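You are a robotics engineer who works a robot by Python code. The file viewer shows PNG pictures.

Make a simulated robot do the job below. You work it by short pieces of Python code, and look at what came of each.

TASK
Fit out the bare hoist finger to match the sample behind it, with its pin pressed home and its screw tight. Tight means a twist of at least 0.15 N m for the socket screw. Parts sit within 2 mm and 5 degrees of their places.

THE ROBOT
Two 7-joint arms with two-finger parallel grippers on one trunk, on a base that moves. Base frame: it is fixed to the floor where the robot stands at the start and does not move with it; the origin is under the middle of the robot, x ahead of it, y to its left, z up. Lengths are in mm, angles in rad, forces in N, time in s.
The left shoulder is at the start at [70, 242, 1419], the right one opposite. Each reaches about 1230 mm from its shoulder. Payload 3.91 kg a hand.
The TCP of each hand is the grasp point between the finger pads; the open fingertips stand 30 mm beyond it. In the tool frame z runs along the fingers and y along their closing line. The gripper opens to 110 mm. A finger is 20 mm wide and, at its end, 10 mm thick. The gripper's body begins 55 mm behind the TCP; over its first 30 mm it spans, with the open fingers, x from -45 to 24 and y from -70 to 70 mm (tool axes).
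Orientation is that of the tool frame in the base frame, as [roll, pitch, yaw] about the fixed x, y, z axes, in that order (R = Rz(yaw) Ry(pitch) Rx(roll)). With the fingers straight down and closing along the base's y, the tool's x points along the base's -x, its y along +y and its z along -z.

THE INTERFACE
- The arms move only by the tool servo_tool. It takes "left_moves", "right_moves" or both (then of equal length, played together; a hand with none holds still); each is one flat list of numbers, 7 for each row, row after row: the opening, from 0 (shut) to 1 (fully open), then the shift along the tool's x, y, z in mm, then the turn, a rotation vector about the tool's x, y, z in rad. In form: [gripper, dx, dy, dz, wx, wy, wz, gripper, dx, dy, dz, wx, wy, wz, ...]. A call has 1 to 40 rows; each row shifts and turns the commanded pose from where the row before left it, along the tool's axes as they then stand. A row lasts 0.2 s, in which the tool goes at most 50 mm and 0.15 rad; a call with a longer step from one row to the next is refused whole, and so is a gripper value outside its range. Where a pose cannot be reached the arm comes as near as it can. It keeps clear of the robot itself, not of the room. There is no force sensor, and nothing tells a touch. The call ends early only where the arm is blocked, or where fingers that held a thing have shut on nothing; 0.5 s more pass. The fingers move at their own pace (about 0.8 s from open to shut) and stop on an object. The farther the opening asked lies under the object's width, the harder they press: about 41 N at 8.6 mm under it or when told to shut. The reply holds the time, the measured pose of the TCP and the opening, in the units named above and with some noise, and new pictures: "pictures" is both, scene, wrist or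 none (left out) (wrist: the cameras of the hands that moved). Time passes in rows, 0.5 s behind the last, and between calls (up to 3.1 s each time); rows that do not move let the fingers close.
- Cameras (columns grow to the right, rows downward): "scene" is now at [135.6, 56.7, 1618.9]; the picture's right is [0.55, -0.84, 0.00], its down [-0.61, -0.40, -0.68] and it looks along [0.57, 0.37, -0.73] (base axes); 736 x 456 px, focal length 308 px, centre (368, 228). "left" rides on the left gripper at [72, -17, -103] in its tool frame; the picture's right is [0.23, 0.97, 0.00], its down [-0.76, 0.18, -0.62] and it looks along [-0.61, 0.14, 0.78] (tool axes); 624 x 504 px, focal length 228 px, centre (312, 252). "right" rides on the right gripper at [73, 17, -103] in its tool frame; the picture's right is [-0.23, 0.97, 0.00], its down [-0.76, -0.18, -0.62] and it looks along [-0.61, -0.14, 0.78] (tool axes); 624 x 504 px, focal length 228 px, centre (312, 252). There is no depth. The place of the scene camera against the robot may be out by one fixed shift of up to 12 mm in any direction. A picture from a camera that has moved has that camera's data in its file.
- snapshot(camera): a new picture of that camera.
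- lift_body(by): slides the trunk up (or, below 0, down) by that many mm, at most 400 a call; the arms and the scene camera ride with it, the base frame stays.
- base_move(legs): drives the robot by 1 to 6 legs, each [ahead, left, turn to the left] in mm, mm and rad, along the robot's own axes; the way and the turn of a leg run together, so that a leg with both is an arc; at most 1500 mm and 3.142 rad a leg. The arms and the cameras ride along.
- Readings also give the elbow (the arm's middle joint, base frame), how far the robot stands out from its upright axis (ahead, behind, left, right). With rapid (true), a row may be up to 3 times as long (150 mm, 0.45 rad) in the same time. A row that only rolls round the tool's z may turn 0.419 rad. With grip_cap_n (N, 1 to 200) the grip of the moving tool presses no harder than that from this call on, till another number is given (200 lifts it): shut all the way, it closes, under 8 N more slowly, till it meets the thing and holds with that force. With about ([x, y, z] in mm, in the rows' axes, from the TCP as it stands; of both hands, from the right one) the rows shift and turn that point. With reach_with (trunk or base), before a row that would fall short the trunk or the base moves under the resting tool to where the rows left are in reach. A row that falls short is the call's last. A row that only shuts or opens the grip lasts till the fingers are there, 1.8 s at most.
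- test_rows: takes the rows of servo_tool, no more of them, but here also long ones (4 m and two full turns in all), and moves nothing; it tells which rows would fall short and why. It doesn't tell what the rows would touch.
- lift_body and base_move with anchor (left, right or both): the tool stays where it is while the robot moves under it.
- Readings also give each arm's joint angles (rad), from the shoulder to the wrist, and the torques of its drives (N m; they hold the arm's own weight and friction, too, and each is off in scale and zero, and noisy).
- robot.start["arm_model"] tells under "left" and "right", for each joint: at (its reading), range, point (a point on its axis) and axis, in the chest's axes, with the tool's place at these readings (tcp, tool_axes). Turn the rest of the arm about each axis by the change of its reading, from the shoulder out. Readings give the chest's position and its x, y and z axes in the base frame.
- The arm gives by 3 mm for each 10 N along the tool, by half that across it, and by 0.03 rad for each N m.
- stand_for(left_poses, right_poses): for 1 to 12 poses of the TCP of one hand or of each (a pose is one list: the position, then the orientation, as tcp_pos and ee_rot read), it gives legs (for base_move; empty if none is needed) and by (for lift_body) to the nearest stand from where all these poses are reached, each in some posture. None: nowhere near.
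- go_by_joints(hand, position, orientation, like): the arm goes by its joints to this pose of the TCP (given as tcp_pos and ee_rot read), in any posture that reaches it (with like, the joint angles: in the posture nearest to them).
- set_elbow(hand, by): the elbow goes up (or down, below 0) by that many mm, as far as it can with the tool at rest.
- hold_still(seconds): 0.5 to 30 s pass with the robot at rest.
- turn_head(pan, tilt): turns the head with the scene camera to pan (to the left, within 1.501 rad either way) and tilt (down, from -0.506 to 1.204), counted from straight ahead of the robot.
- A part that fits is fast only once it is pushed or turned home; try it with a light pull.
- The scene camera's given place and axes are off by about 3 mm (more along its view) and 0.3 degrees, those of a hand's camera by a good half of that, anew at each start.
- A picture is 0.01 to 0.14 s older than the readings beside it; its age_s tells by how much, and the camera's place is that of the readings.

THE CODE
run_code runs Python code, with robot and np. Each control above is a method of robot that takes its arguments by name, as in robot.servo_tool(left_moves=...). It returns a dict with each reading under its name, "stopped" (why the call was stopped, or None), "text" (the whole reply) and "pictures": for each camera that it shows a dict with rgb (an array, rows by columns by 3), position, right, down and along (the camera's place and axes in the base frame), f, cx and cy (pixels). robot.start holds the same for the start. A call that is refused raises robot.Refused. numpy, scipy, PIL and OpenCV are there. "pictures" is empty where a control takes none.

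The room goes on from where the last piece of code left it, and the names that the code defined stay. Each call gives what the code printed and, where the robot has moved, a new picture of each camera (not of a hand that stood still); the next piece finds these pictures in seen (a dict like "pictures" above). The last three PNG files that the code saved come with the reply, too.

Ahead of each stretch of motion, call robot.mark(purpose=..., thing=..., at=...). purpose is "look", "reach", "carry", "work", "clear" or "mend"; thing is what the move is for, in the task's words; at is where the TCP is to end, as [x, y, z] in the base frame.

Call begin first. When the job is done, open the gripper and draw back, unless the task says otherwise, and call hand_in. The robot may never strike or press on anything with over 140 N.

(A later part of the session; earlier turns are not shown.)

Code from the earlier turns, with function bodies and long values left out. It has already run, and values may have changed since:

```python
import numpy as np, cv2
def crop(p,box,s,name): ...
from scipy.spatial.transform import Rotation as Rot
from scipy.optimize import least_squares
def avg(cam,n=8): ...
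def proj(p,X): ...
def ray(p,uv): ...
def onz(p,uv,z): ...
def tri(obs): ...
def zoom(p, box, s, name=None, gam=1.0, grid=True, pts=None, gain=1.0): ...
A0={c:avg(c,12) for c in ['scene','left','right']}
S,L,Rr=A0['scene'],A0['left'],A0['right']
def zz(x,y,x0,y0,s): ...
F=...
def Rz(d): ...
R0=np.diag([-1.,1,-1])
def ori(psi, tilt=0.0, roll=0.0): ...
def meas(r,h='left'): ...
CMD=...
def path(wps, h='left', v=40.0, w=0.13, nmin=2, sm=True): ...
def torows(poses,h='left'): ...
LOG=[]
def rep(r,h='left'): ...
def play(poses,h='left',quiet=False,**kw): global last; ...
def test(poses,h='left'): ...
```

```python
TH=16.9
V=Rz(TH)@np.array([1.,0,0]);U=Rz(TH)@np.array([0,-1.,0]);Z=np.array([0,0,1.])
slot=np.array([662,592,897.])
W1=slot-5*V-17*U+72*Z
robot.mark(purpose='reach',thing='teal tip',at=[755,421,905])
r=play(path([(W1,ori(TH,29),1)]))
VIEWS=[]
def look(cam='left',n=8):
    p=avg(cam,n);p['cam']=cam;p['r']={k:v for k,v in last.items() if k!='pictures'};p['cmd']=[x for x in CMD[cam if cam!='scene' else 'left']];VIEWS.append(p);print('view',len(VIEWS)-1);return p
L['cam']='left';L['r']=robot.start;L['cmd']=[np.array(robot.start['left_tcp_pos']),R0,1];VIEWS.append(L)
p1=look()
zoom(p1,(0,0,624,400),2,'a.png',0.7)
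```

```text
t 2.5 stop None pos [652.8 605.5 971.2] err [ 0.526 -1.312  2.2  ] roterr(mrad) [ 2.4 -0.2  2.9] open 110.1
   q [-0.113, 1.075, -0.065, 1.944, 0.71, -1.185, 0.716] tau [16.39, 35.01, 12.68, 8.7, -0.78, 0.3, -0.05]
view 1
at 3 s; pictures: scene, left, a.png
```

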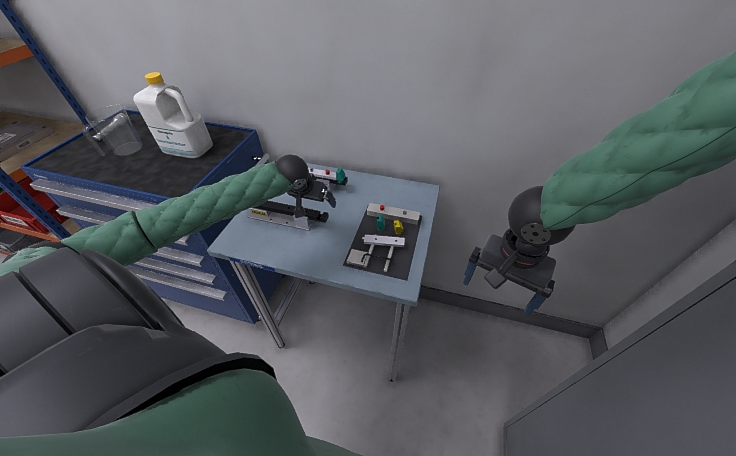

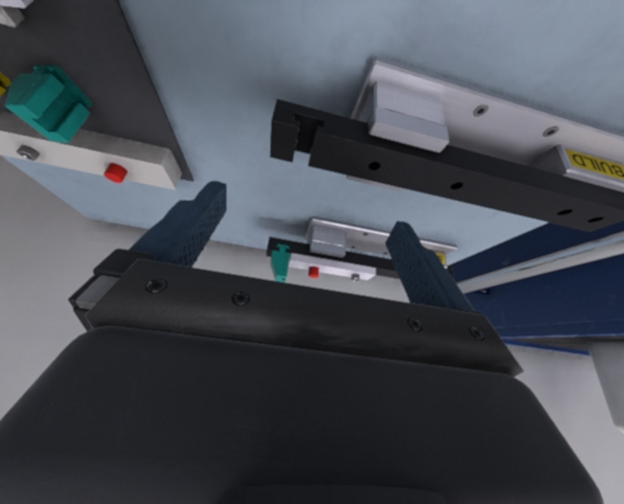

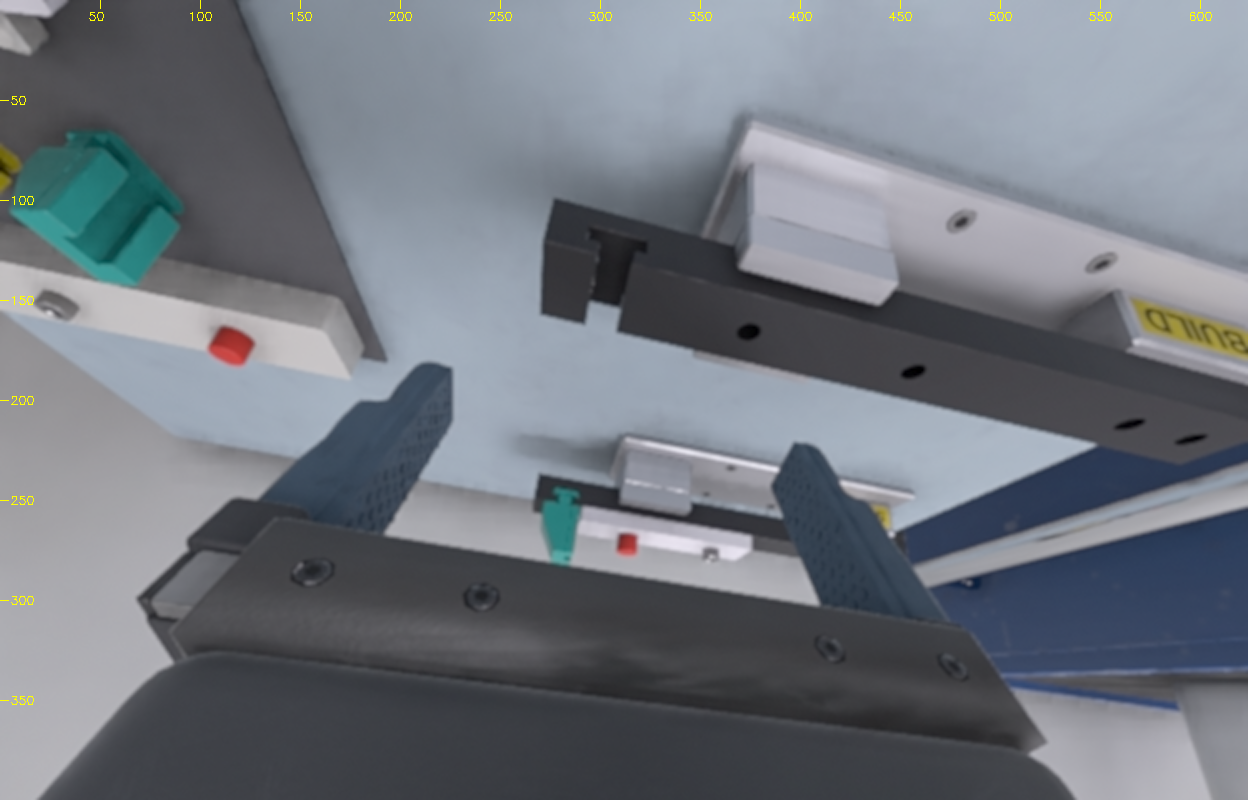

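```python
print(r['text']); print(p1['position'],seen['left']['position'],p1['along'],seen['left']['along'])
p1b=look()
print(p1b['position'])
pp,RR=meas(r);print(RR.T@(p1['position']-pp),RR.T@p1['right'],RR.T@p1['down'],RR.T@p1['along'])
pp,RR=meas(robot.start);print(RR.T@(L['position']-pp),RR.T@L['right'],RR.T@L['down'],RR.T@L['along'])
zoom(p1b,(262,90,342,175),14,'a.png',0.7,gain=2.5)
zoom(p1b,(260,228,385,292),11,'b.png',0.7)
zoom(p1b,(0,55,140,195),9,'c.png',0.7)
print(cv2.phaseCorrelate(p1['rgbf'][50:180,250:600].mean(2),p1b['rgbf'][50:180,250:600].mean(2)))
```

```text
time_s: 2.5
left_tcp_pos: [652.8, 605.5, 971.2]
left_ee_rot: [3.139, 0.507, -2.845]
left_opening: 110.1
left_joint angles: [-0.113, 1.075, -0.065, 1.944, 0.71, -1.185, 0.716]
left_joint torques: [16.39, 35.01, 12.68, 8.7, -0.78, 0.3, -0.05]
left_elbow: [74.9, 716.9, 1158.2]
right_tcp_pos: [542.8, 26.1, 1105.2]
right_ee_rot: [-3.139, -0.006, -3.141]
right_opening: 109.8
right_joint angles: [2.262, -0.009, -2.55, 2.185, 1.906, -0.464, 1.609]
right_joint torques: [42.51, 7.91, 7.91, -6.43, 0.03, 0.3, 0.22]
right_elbow: [504.4, -219.0, 1739.8]
left joints allow a turn about the tool's z of: [4.014, -3.665]
trunk travel left (down, up): [-864.0, 76.0]
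robot x, y, heading: [-1.7, -4.1, -0.002]
stands out: [693.0, 270.0, 818.0, 315.0]
chest position: [10.3, 5.3, 1417.6]
chest axes: [[1.0, -0.0001, -0.0072], [0.0, 1.0, -0.0047], [0.0072, 0.0047, 1.0]]
head pan, tilt: [0.578, 0.81]
[ 549.5  556.4 1026.9] [ 549.5  556.4 1026.9] [ 0.828  0.404 -0.388] [ 0.828  0.404 -0.388]
view 2
[ 549.5  556.4 1026.9]
[  71.862  -16.497 -103.672] [ 0.227  0.974 -0.001] [-0.761  0.177 -0.624] [-0.608  0.142  0.781]
[  70.821  -15.849 -104.161] [ 0.227  0.974 -0.001] [-0.762  0.177 -0.622] [-0.606  0.143  0.783]
((-0.0027340089662288847, 0.48462192694577766), 0.9936089851630568)
at 3 s; pictures: a.png, b.png, c.png
```

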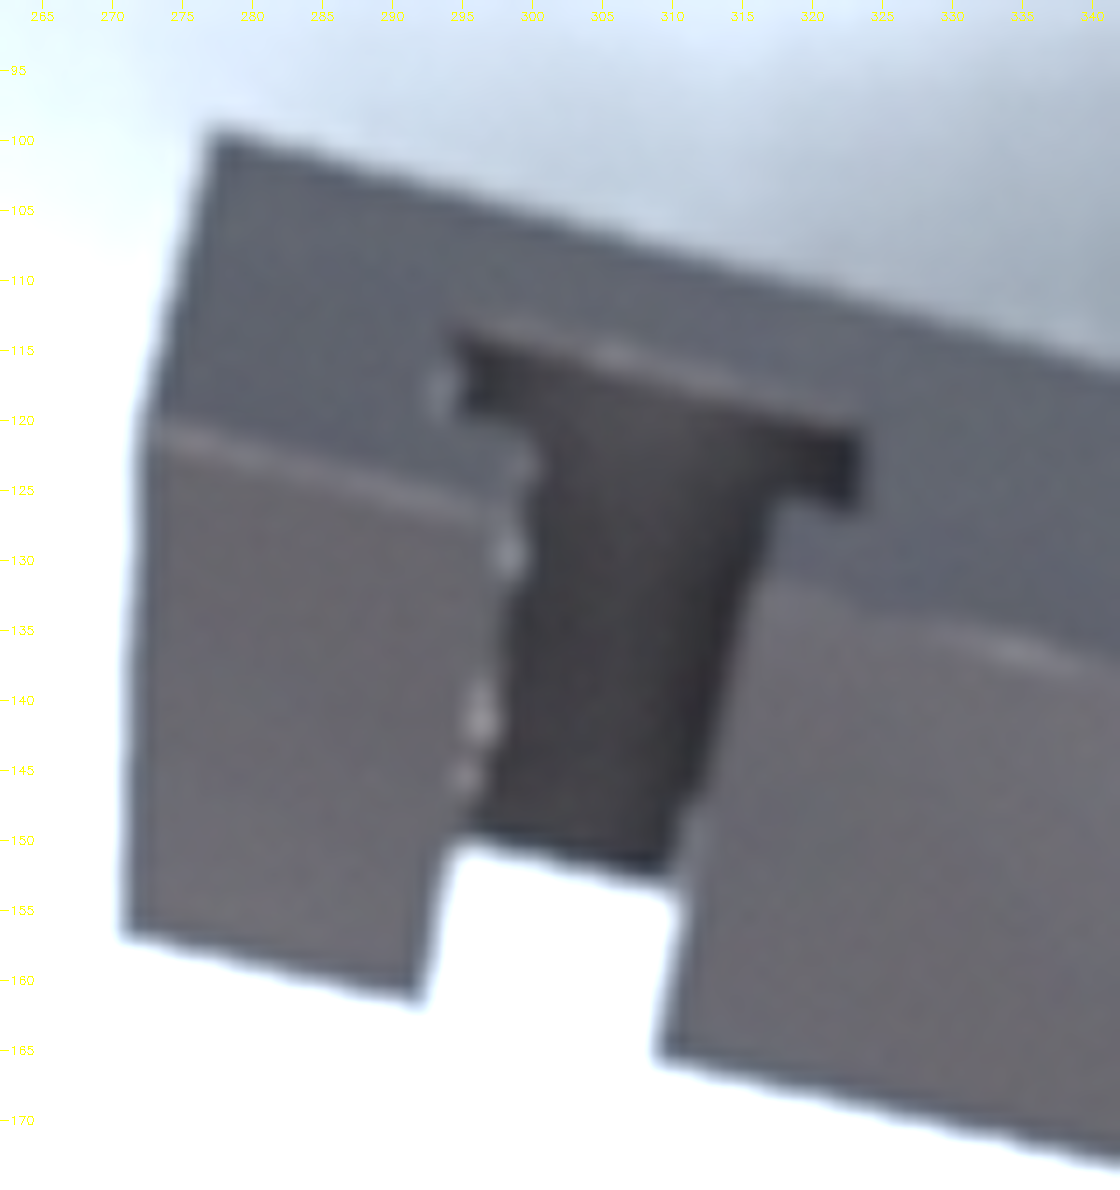

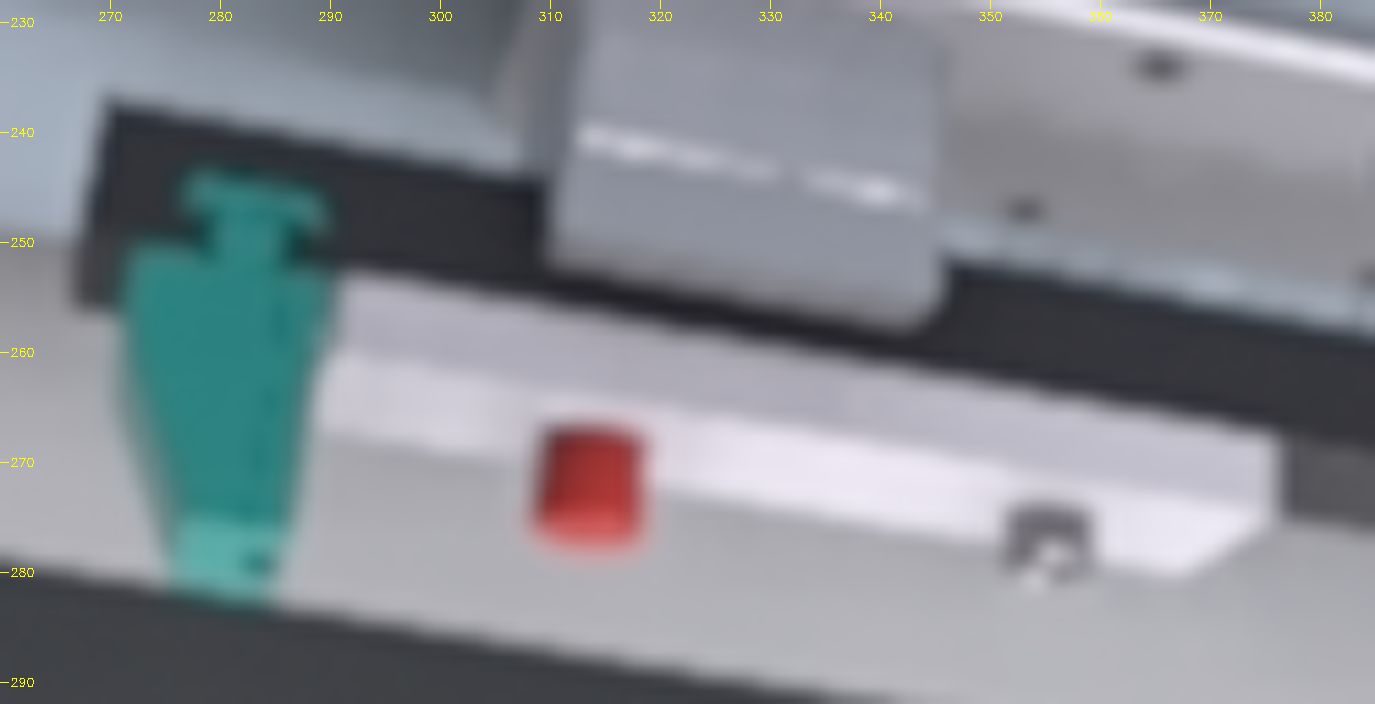

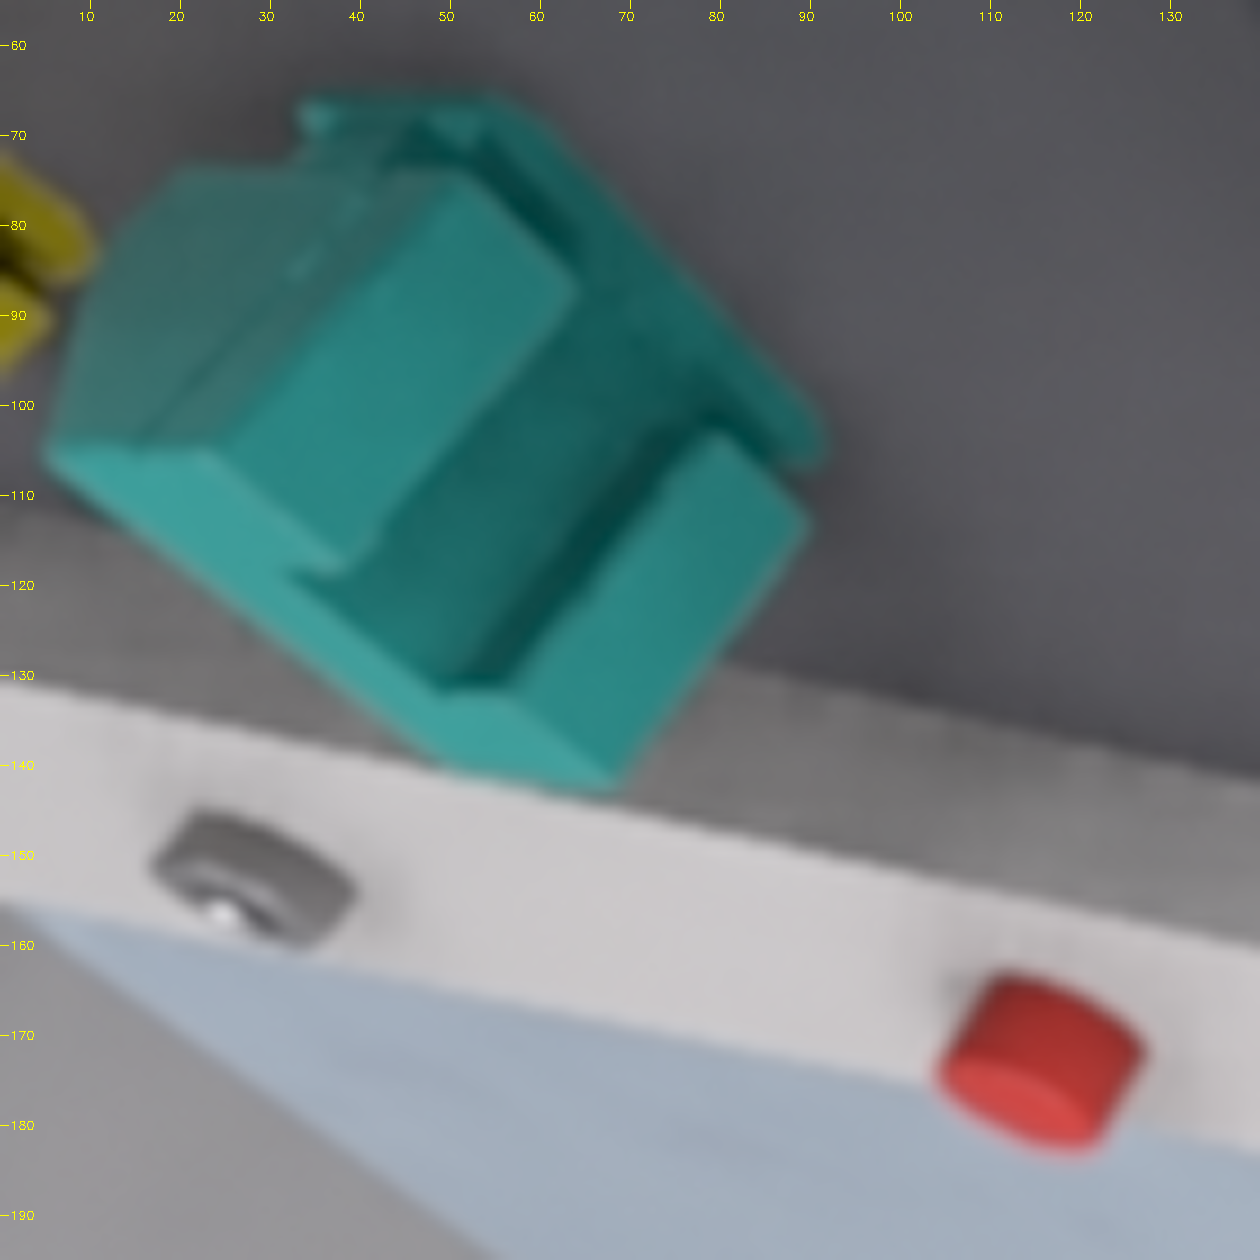

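```python
tipc=np.array([755,422,899.])
r=play(path([(np.array([722,452,965.]),ori(-18,15),1)]))
p2=look()
zoom(p2,(0,0,624,400),2,'a.png',0.7)
```

```text
t 4.3 stop None pos [719.9 453.  965.7] err [-2.1  1.   0.7] roterr(mrad) [-0.3  4.1  0.2] open 110.1
   q [0.332, 0.937, -0.44, 1.85, 0.937, -1.436, 0.175] tau [28.01, 28.1, 12.37, 9.3, -0.43, 0.29, -0.08]
view 3
at 4 s; pictures: scene, left, a.png
```

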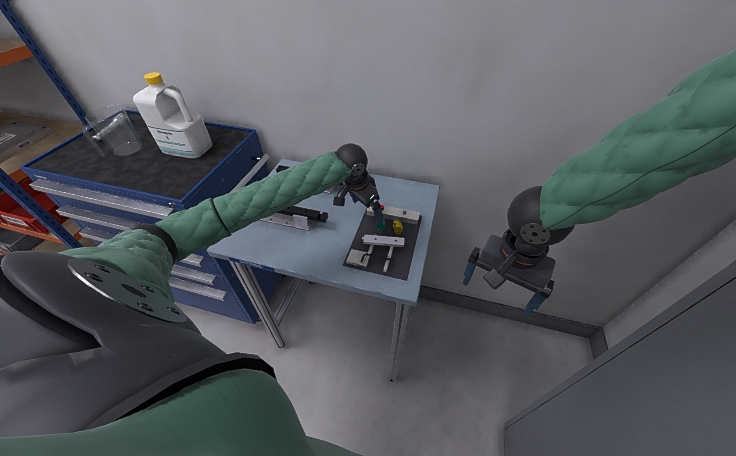

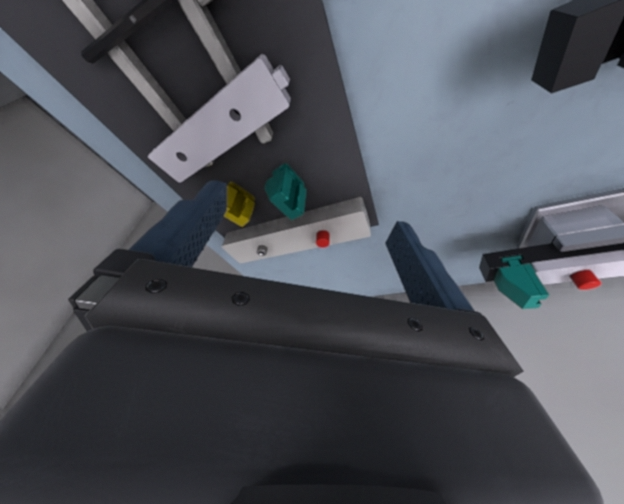

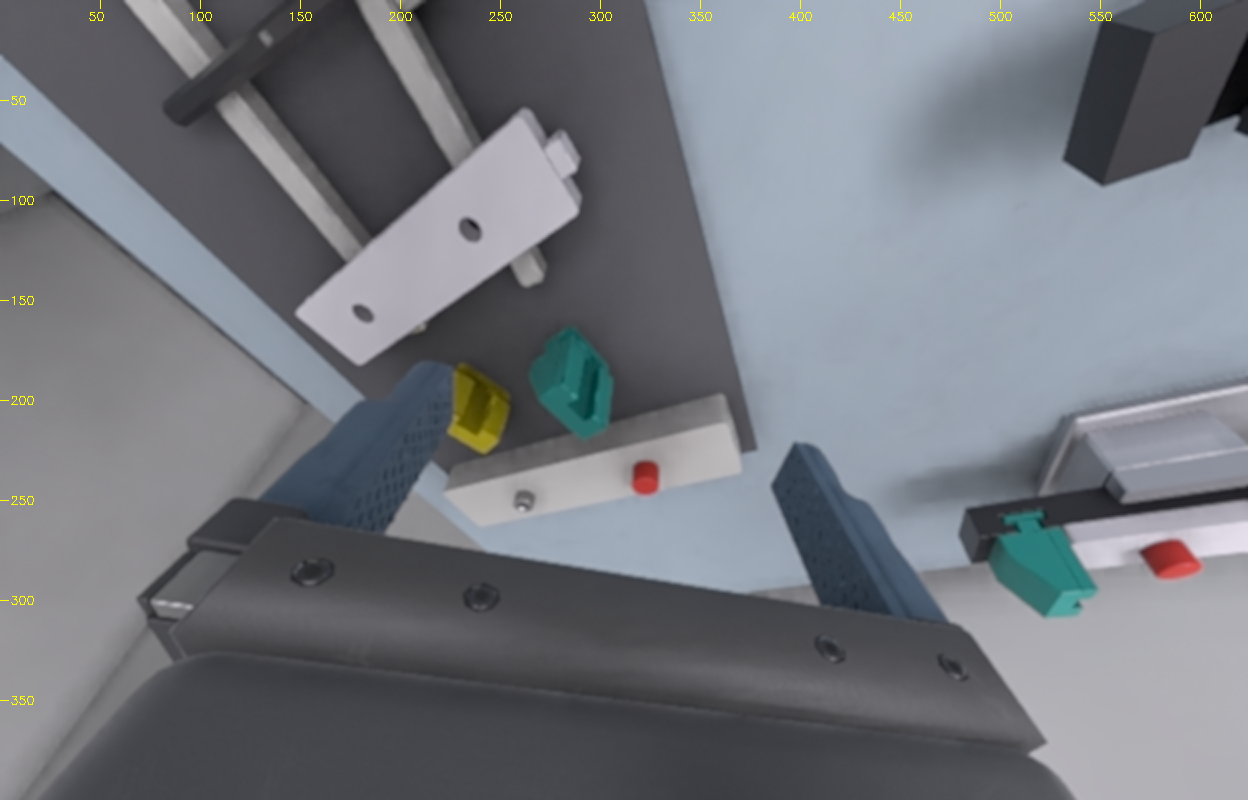

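```python
zoom(p2,(250,155,340,265),11,'a.png',0.7)
zoom(p2,(140,45,300,190),8,'b.png',0.9)
zoom(p2,(475,235,624,315),9,'c.png',0.7)
print(r['chest position'],r['chest axes'])
```

```text
[11.7, 5.3, 1417.6] [[1.0, 0.0002, -0.0086], [-0.0002, 1.0, -0.0038], [0.0086, 0.0038, 1.0]]
at 4 s; pictures: a.png, b.png, c.png
```

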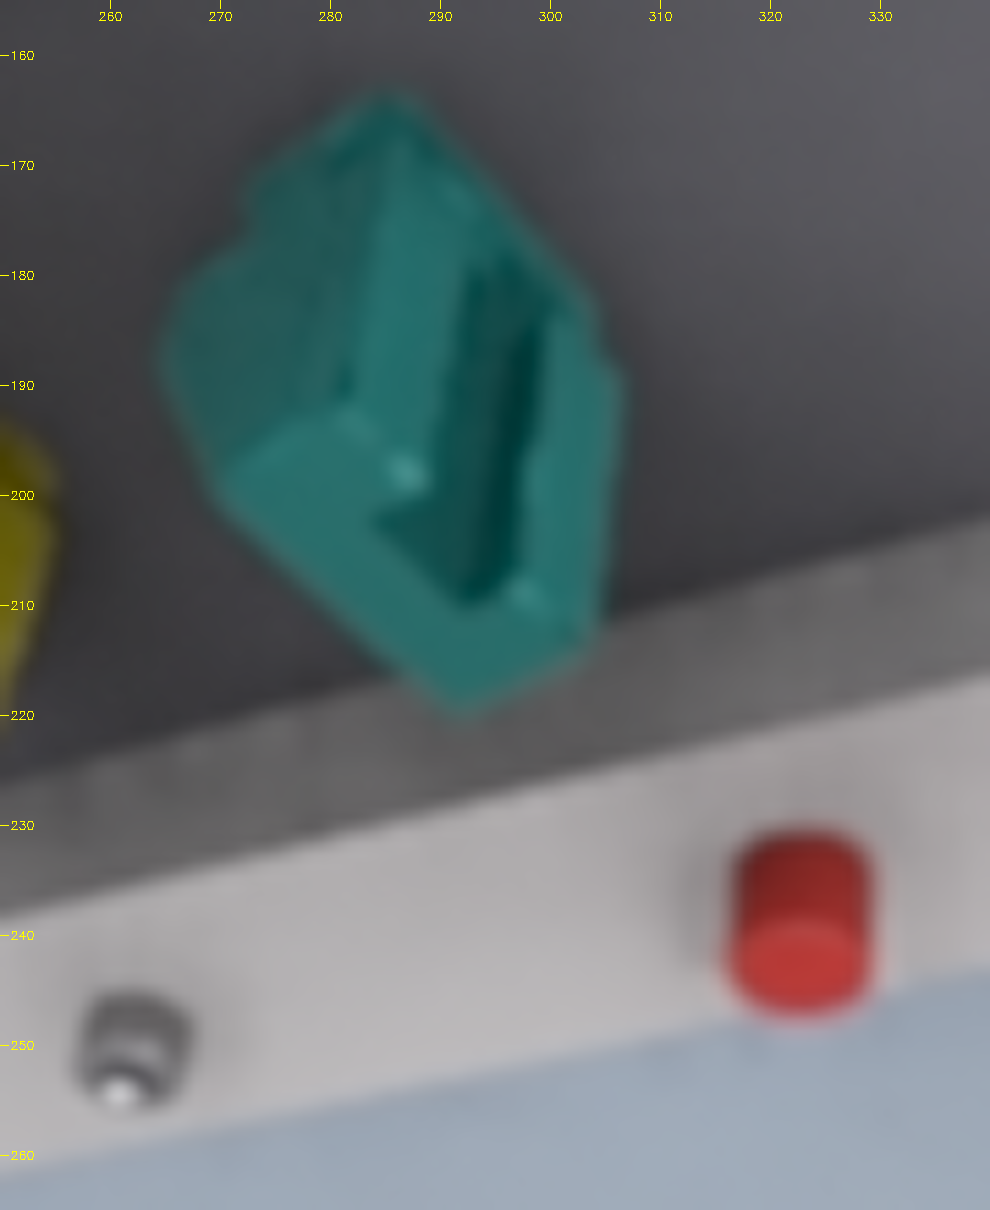

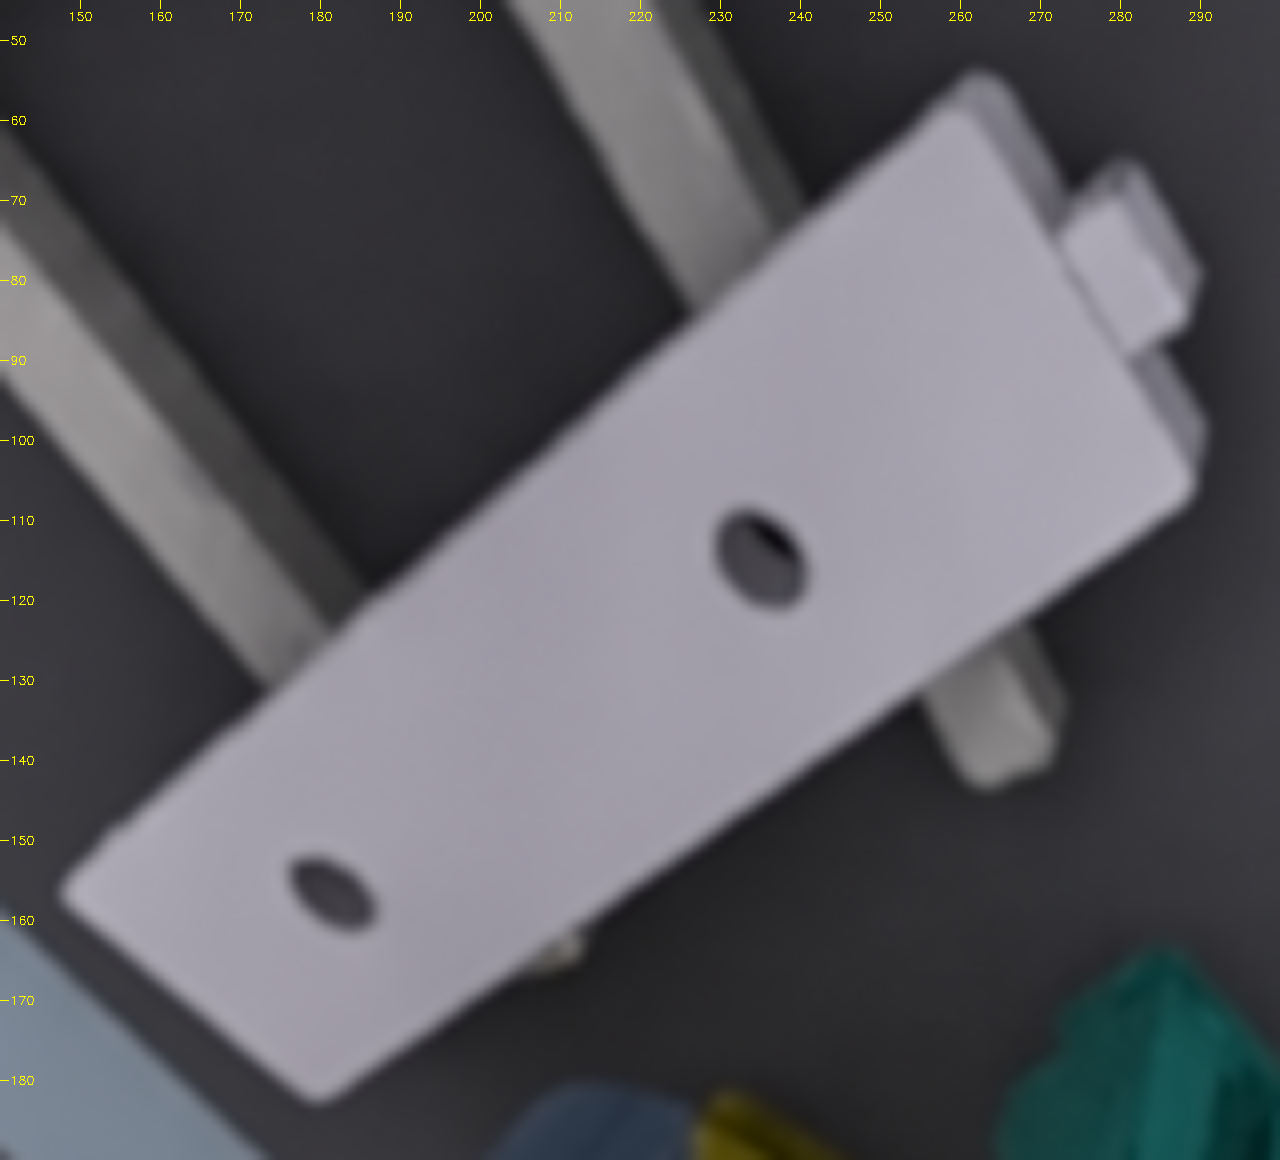

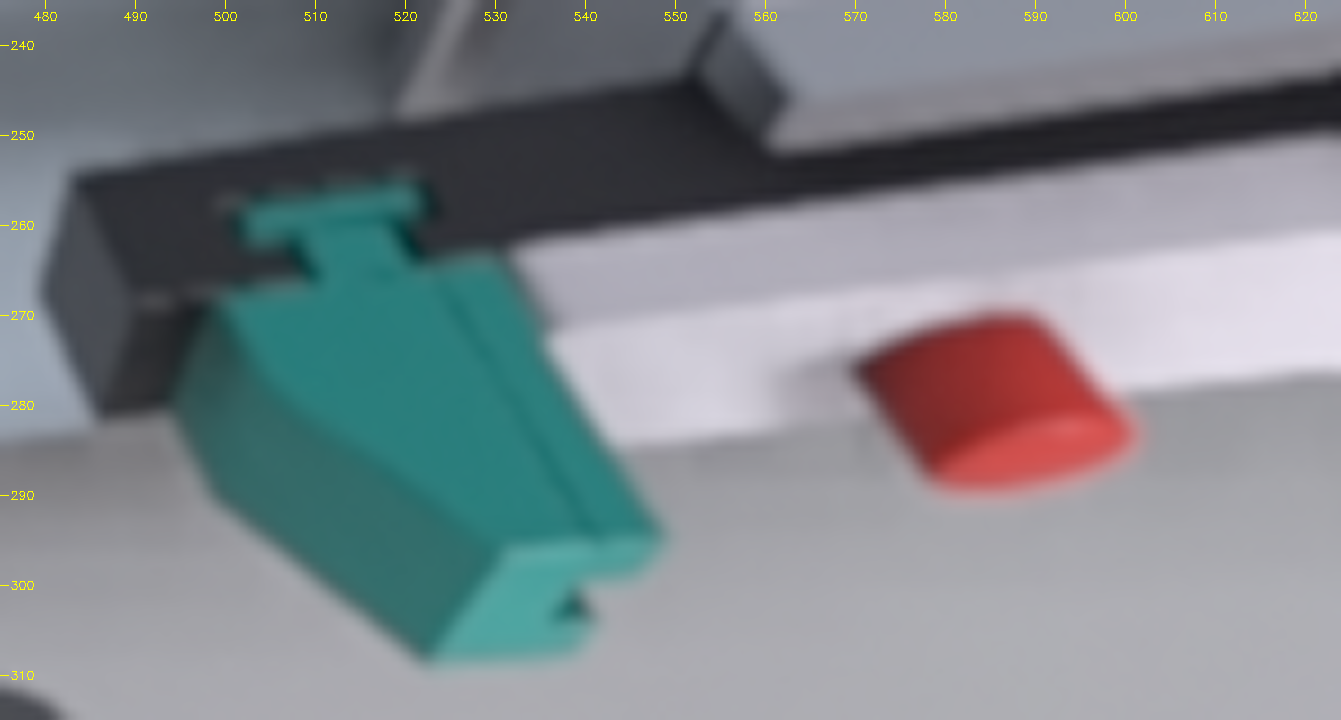

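```python
def camR(p):
    M=np.stack([p['right'],p['down'],p['along']],1);u,s,vt=np.linalg.svd(M);return u@vt
def corr(p,he,dv=None):
    R=camR(p);q=dict(p)
    q['position']=p['position']+R@he[:3];R=R@Rot.from_rotvec(he[3:6]*1e-3).as_matrix()
    if dv is not None:
        q['position']=q['position']+dv[:3];R=Rot.from_rotvec(dv[3:]*1e-3).as_matrix()@R
    q['right'],q['down'],q['along']=R.T
    return q
def blob(p,uv,rad,dark=True):
    g=p['rgbf'].mean(2);u,v=uv
    for it in range(4):
        ys,xs=np.mgrid[int(v-rad-2):int(v+rad+3),int(u-rad-2):int(u+rad+3)]
        d=np.hypot(xs+.5-u,ys+.5-v);a=g[ys,xs]
        ring=(d>rad-1)&(d<rad+1)
        A=np.stack([np.ones(ring.sum()),xs[ring],ys[ring]],1);c=np.linalg.lstsq(A,a[ring],rcond=None)[0]
        w=(c[0]+c[1]*xs+c[2]*ys-a)*(1 if dark else -1);w=np.where(d<rad,w,0);m=w.max();w=np.clip(w,.15*m,.7*m)-.15*m
        u,v=((xs+.5)*w).sum()/w.sum(),((ys+.5)*w).sum()/w.sum()
    return (u,v)
c2=lambda x,y:zz(x,y,0,55,9);c3=lambda x,y:zz(x,y,250,155,11)
PTS={
'tA':{2:c2(213,452),3:c3(338,408)},'tB':{2:c2(40,452),3:c3(208,480)},'tC':{2:c2(625,790),3:c3(600,645)},'tD':{2:c2(458,775),3:c3(458,720)},
'pin':{2:c2(1020,1106),3:c3(798,968)},'scr':{2:c2(235,905),3:c3(127,1078)},
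'ph_pin':{0:blob(L,zz(640,678,60,85,8),5),3:blob(p2,zz(762,559,140,45,8),10)},
'ph_scr':{0:blob(L,zz(385,746,60,85,8),5),3:blob(p2,zz(333,895,140,45,8),9)},
'f_pin':{0:blob(L,zz(658,582,230,135,12),4.5),2:blob(p1b,(374.5,165.7),8)},
'f_scr':{0:blob(L,zz(1130,550,230,135,12),4.5),2:blob(p1b,(456.7,185.8),8.5)},
'f_end':{0:zz(166,715,230,135,12),2:zz(122,937,262,90,14),3:(551.5,92.3)},
's_pin':{0:zz(553,648,255,230,13),2:zz(587,528,260,228,11),3:zz(1033,454,475,235,9)},
's_end':{0:zz(140,437,255,230,13),2:zz(104,96,260,228,11),3:zz(70,174,475,235,9)},
'b1':{0:blob(L,zz(1134,246,230,135,12),4.5),2:(480.5,110.5)},
'matc':{2:(193.5,181),3:(378.5,224.8)},
}
names=list(PTS)
def res(x):
    he=x[:6];o=[he[:3]/2.,he[3:]/3.5]
    cs={i:corr(VIEWS[i],he) for i in (0,2,3)}
    for j,n in enumerate(names):
        for i,uv in PTS[n].items(): o.append((proj(cs[i],x[6+3*j:9+3*j])-uv)/0.4)
    return np.concatenate(o)
x0=np.concatenate([np.zeros(6)]+[tri([(VIEWS[i],uv) for i,uv in PTS[n].items()])[0] for n in names])
s=least_squares(res,x0);print(s.x[:6],s.cost,np.sqrt(np.diag(np.linalg.inv(s.jac.T@s.jac)))[:6])
HE=s.x[:6].copy()
for j,n in enumerate(names): print(n,s.x[6+3*j:9+3*j],x0[6+3*j:9+3*j],[np.round(proj(corr(VIEWS[i],HE),s.x[6+3*j:9+3*j])-uv,2) for i,uv in PTS[n].items()])
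```

```text
[ 0.082 -2.435  0.568  3.886 -0.355 -0.044] 4.944748418993276 [1.16  1.32  0.85  2.311 1.749 2.191]
tA [737.279 422.679 896.301] [739.591 422.381 898.093] [array([-0.  , -0.01]), array([0.01, 0.01])]
tB [742.273 412.209 898.234] [744.416 411.816 900.158] [array([-0.08, -0.26]), array([0.34, 0.32])]
tC [760.115 439.675 897.908] [762.523 439.514 899.845] [array([-0.02, -0.06]), array([0.06, 0.06])]
tD [767.029 426.68  898.342] [769.802 426.468 900.127] [array([0.09, 0.36]), array([-0.36, -0.4 ])]
pin [815.113 452.233 886.25 ] [817.921 452.182 888.306] [array([-0.04, -0.2 ]), array([0.15, 0.19])]
scr [838.99  375.774 880.92 ] [842.284 375.093 882.777] [array([-0.02, -0.07]), array([0.07, 0.08])]
ph_pin [685.296 398.079 876.817] [688.235 397.735 877.863] [array([0.01, 0.02]), array([-0.01, -0.01])]
ph_scr [706.356 351.387 889.607] [711.095 348.365 887.701] [array([0.02, 0.05]), array([-0.02, -0.01])]
f_pin [641.69  641.135 903.451] [643.911 642.183 905.664] [array([ 0.07, -0.1 ]), array([-0.04,  0.02])]
f_scr [622.661 702.572 903.426] [624.373 703.396 906.422] [array([ 0.03, -0.06]), array([-0.02,  0.02])]
f_end [676.377 576.996 903.376] [678.835 577.694 905.138] [array([ 0.18, -0.17]), array([-0.05,  0.17]), array([-0.06, -0.07])]
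s_pin [832.248 700.473 926.967] [834.557 701.572 929.868] [array([0.03, 0.11]), array([-0.07,  0.21]), array([-0.01, -0.18])]
s_end [841.316 628.241 883.616] [844.489 629.31  886.041] [array([ 0.08, -0.06]), array([-0.04,  0.04]), array([-0.01, -0.  ])]
b1 [596.529 698.37  855.965] [598.423 699.064 859.158] [array([ 0.06, -0.2 ]), array([-0.05,  0.05])]
matc [826.521 517.562 849.376] [829.876 518.056 851.019] [array([-0.01, -0.05]), array([0.03, 0.04])]
at 4 s; pictures: none, as the robot has not moved
```

```python
r=play(path([(np.array([753.5,423,945.]),ori(-57,0),0.55)]))
p3=look()
zoom(p3,(0,0,624,400),2,'a.png',0.7)
zoom(p3,(260,150,370,270),10,'b.png',0.7)
```

```text
t 6.2 stop None pos [751.4 424.  947.3] err [-2.1  1.   2.3] roterr(mrad) [ 1.7 -0.8  0.2] open 60.6
   q [0.574, 0.873, -0.686, 1.693, 0.997, -1.642, -0.473] tau [35.23, 22.42, 12.51, 8.91, -0.51, 0.03, -0.07]
view 4
at 6 s; pictures: scene, left, a.png, b.png
```

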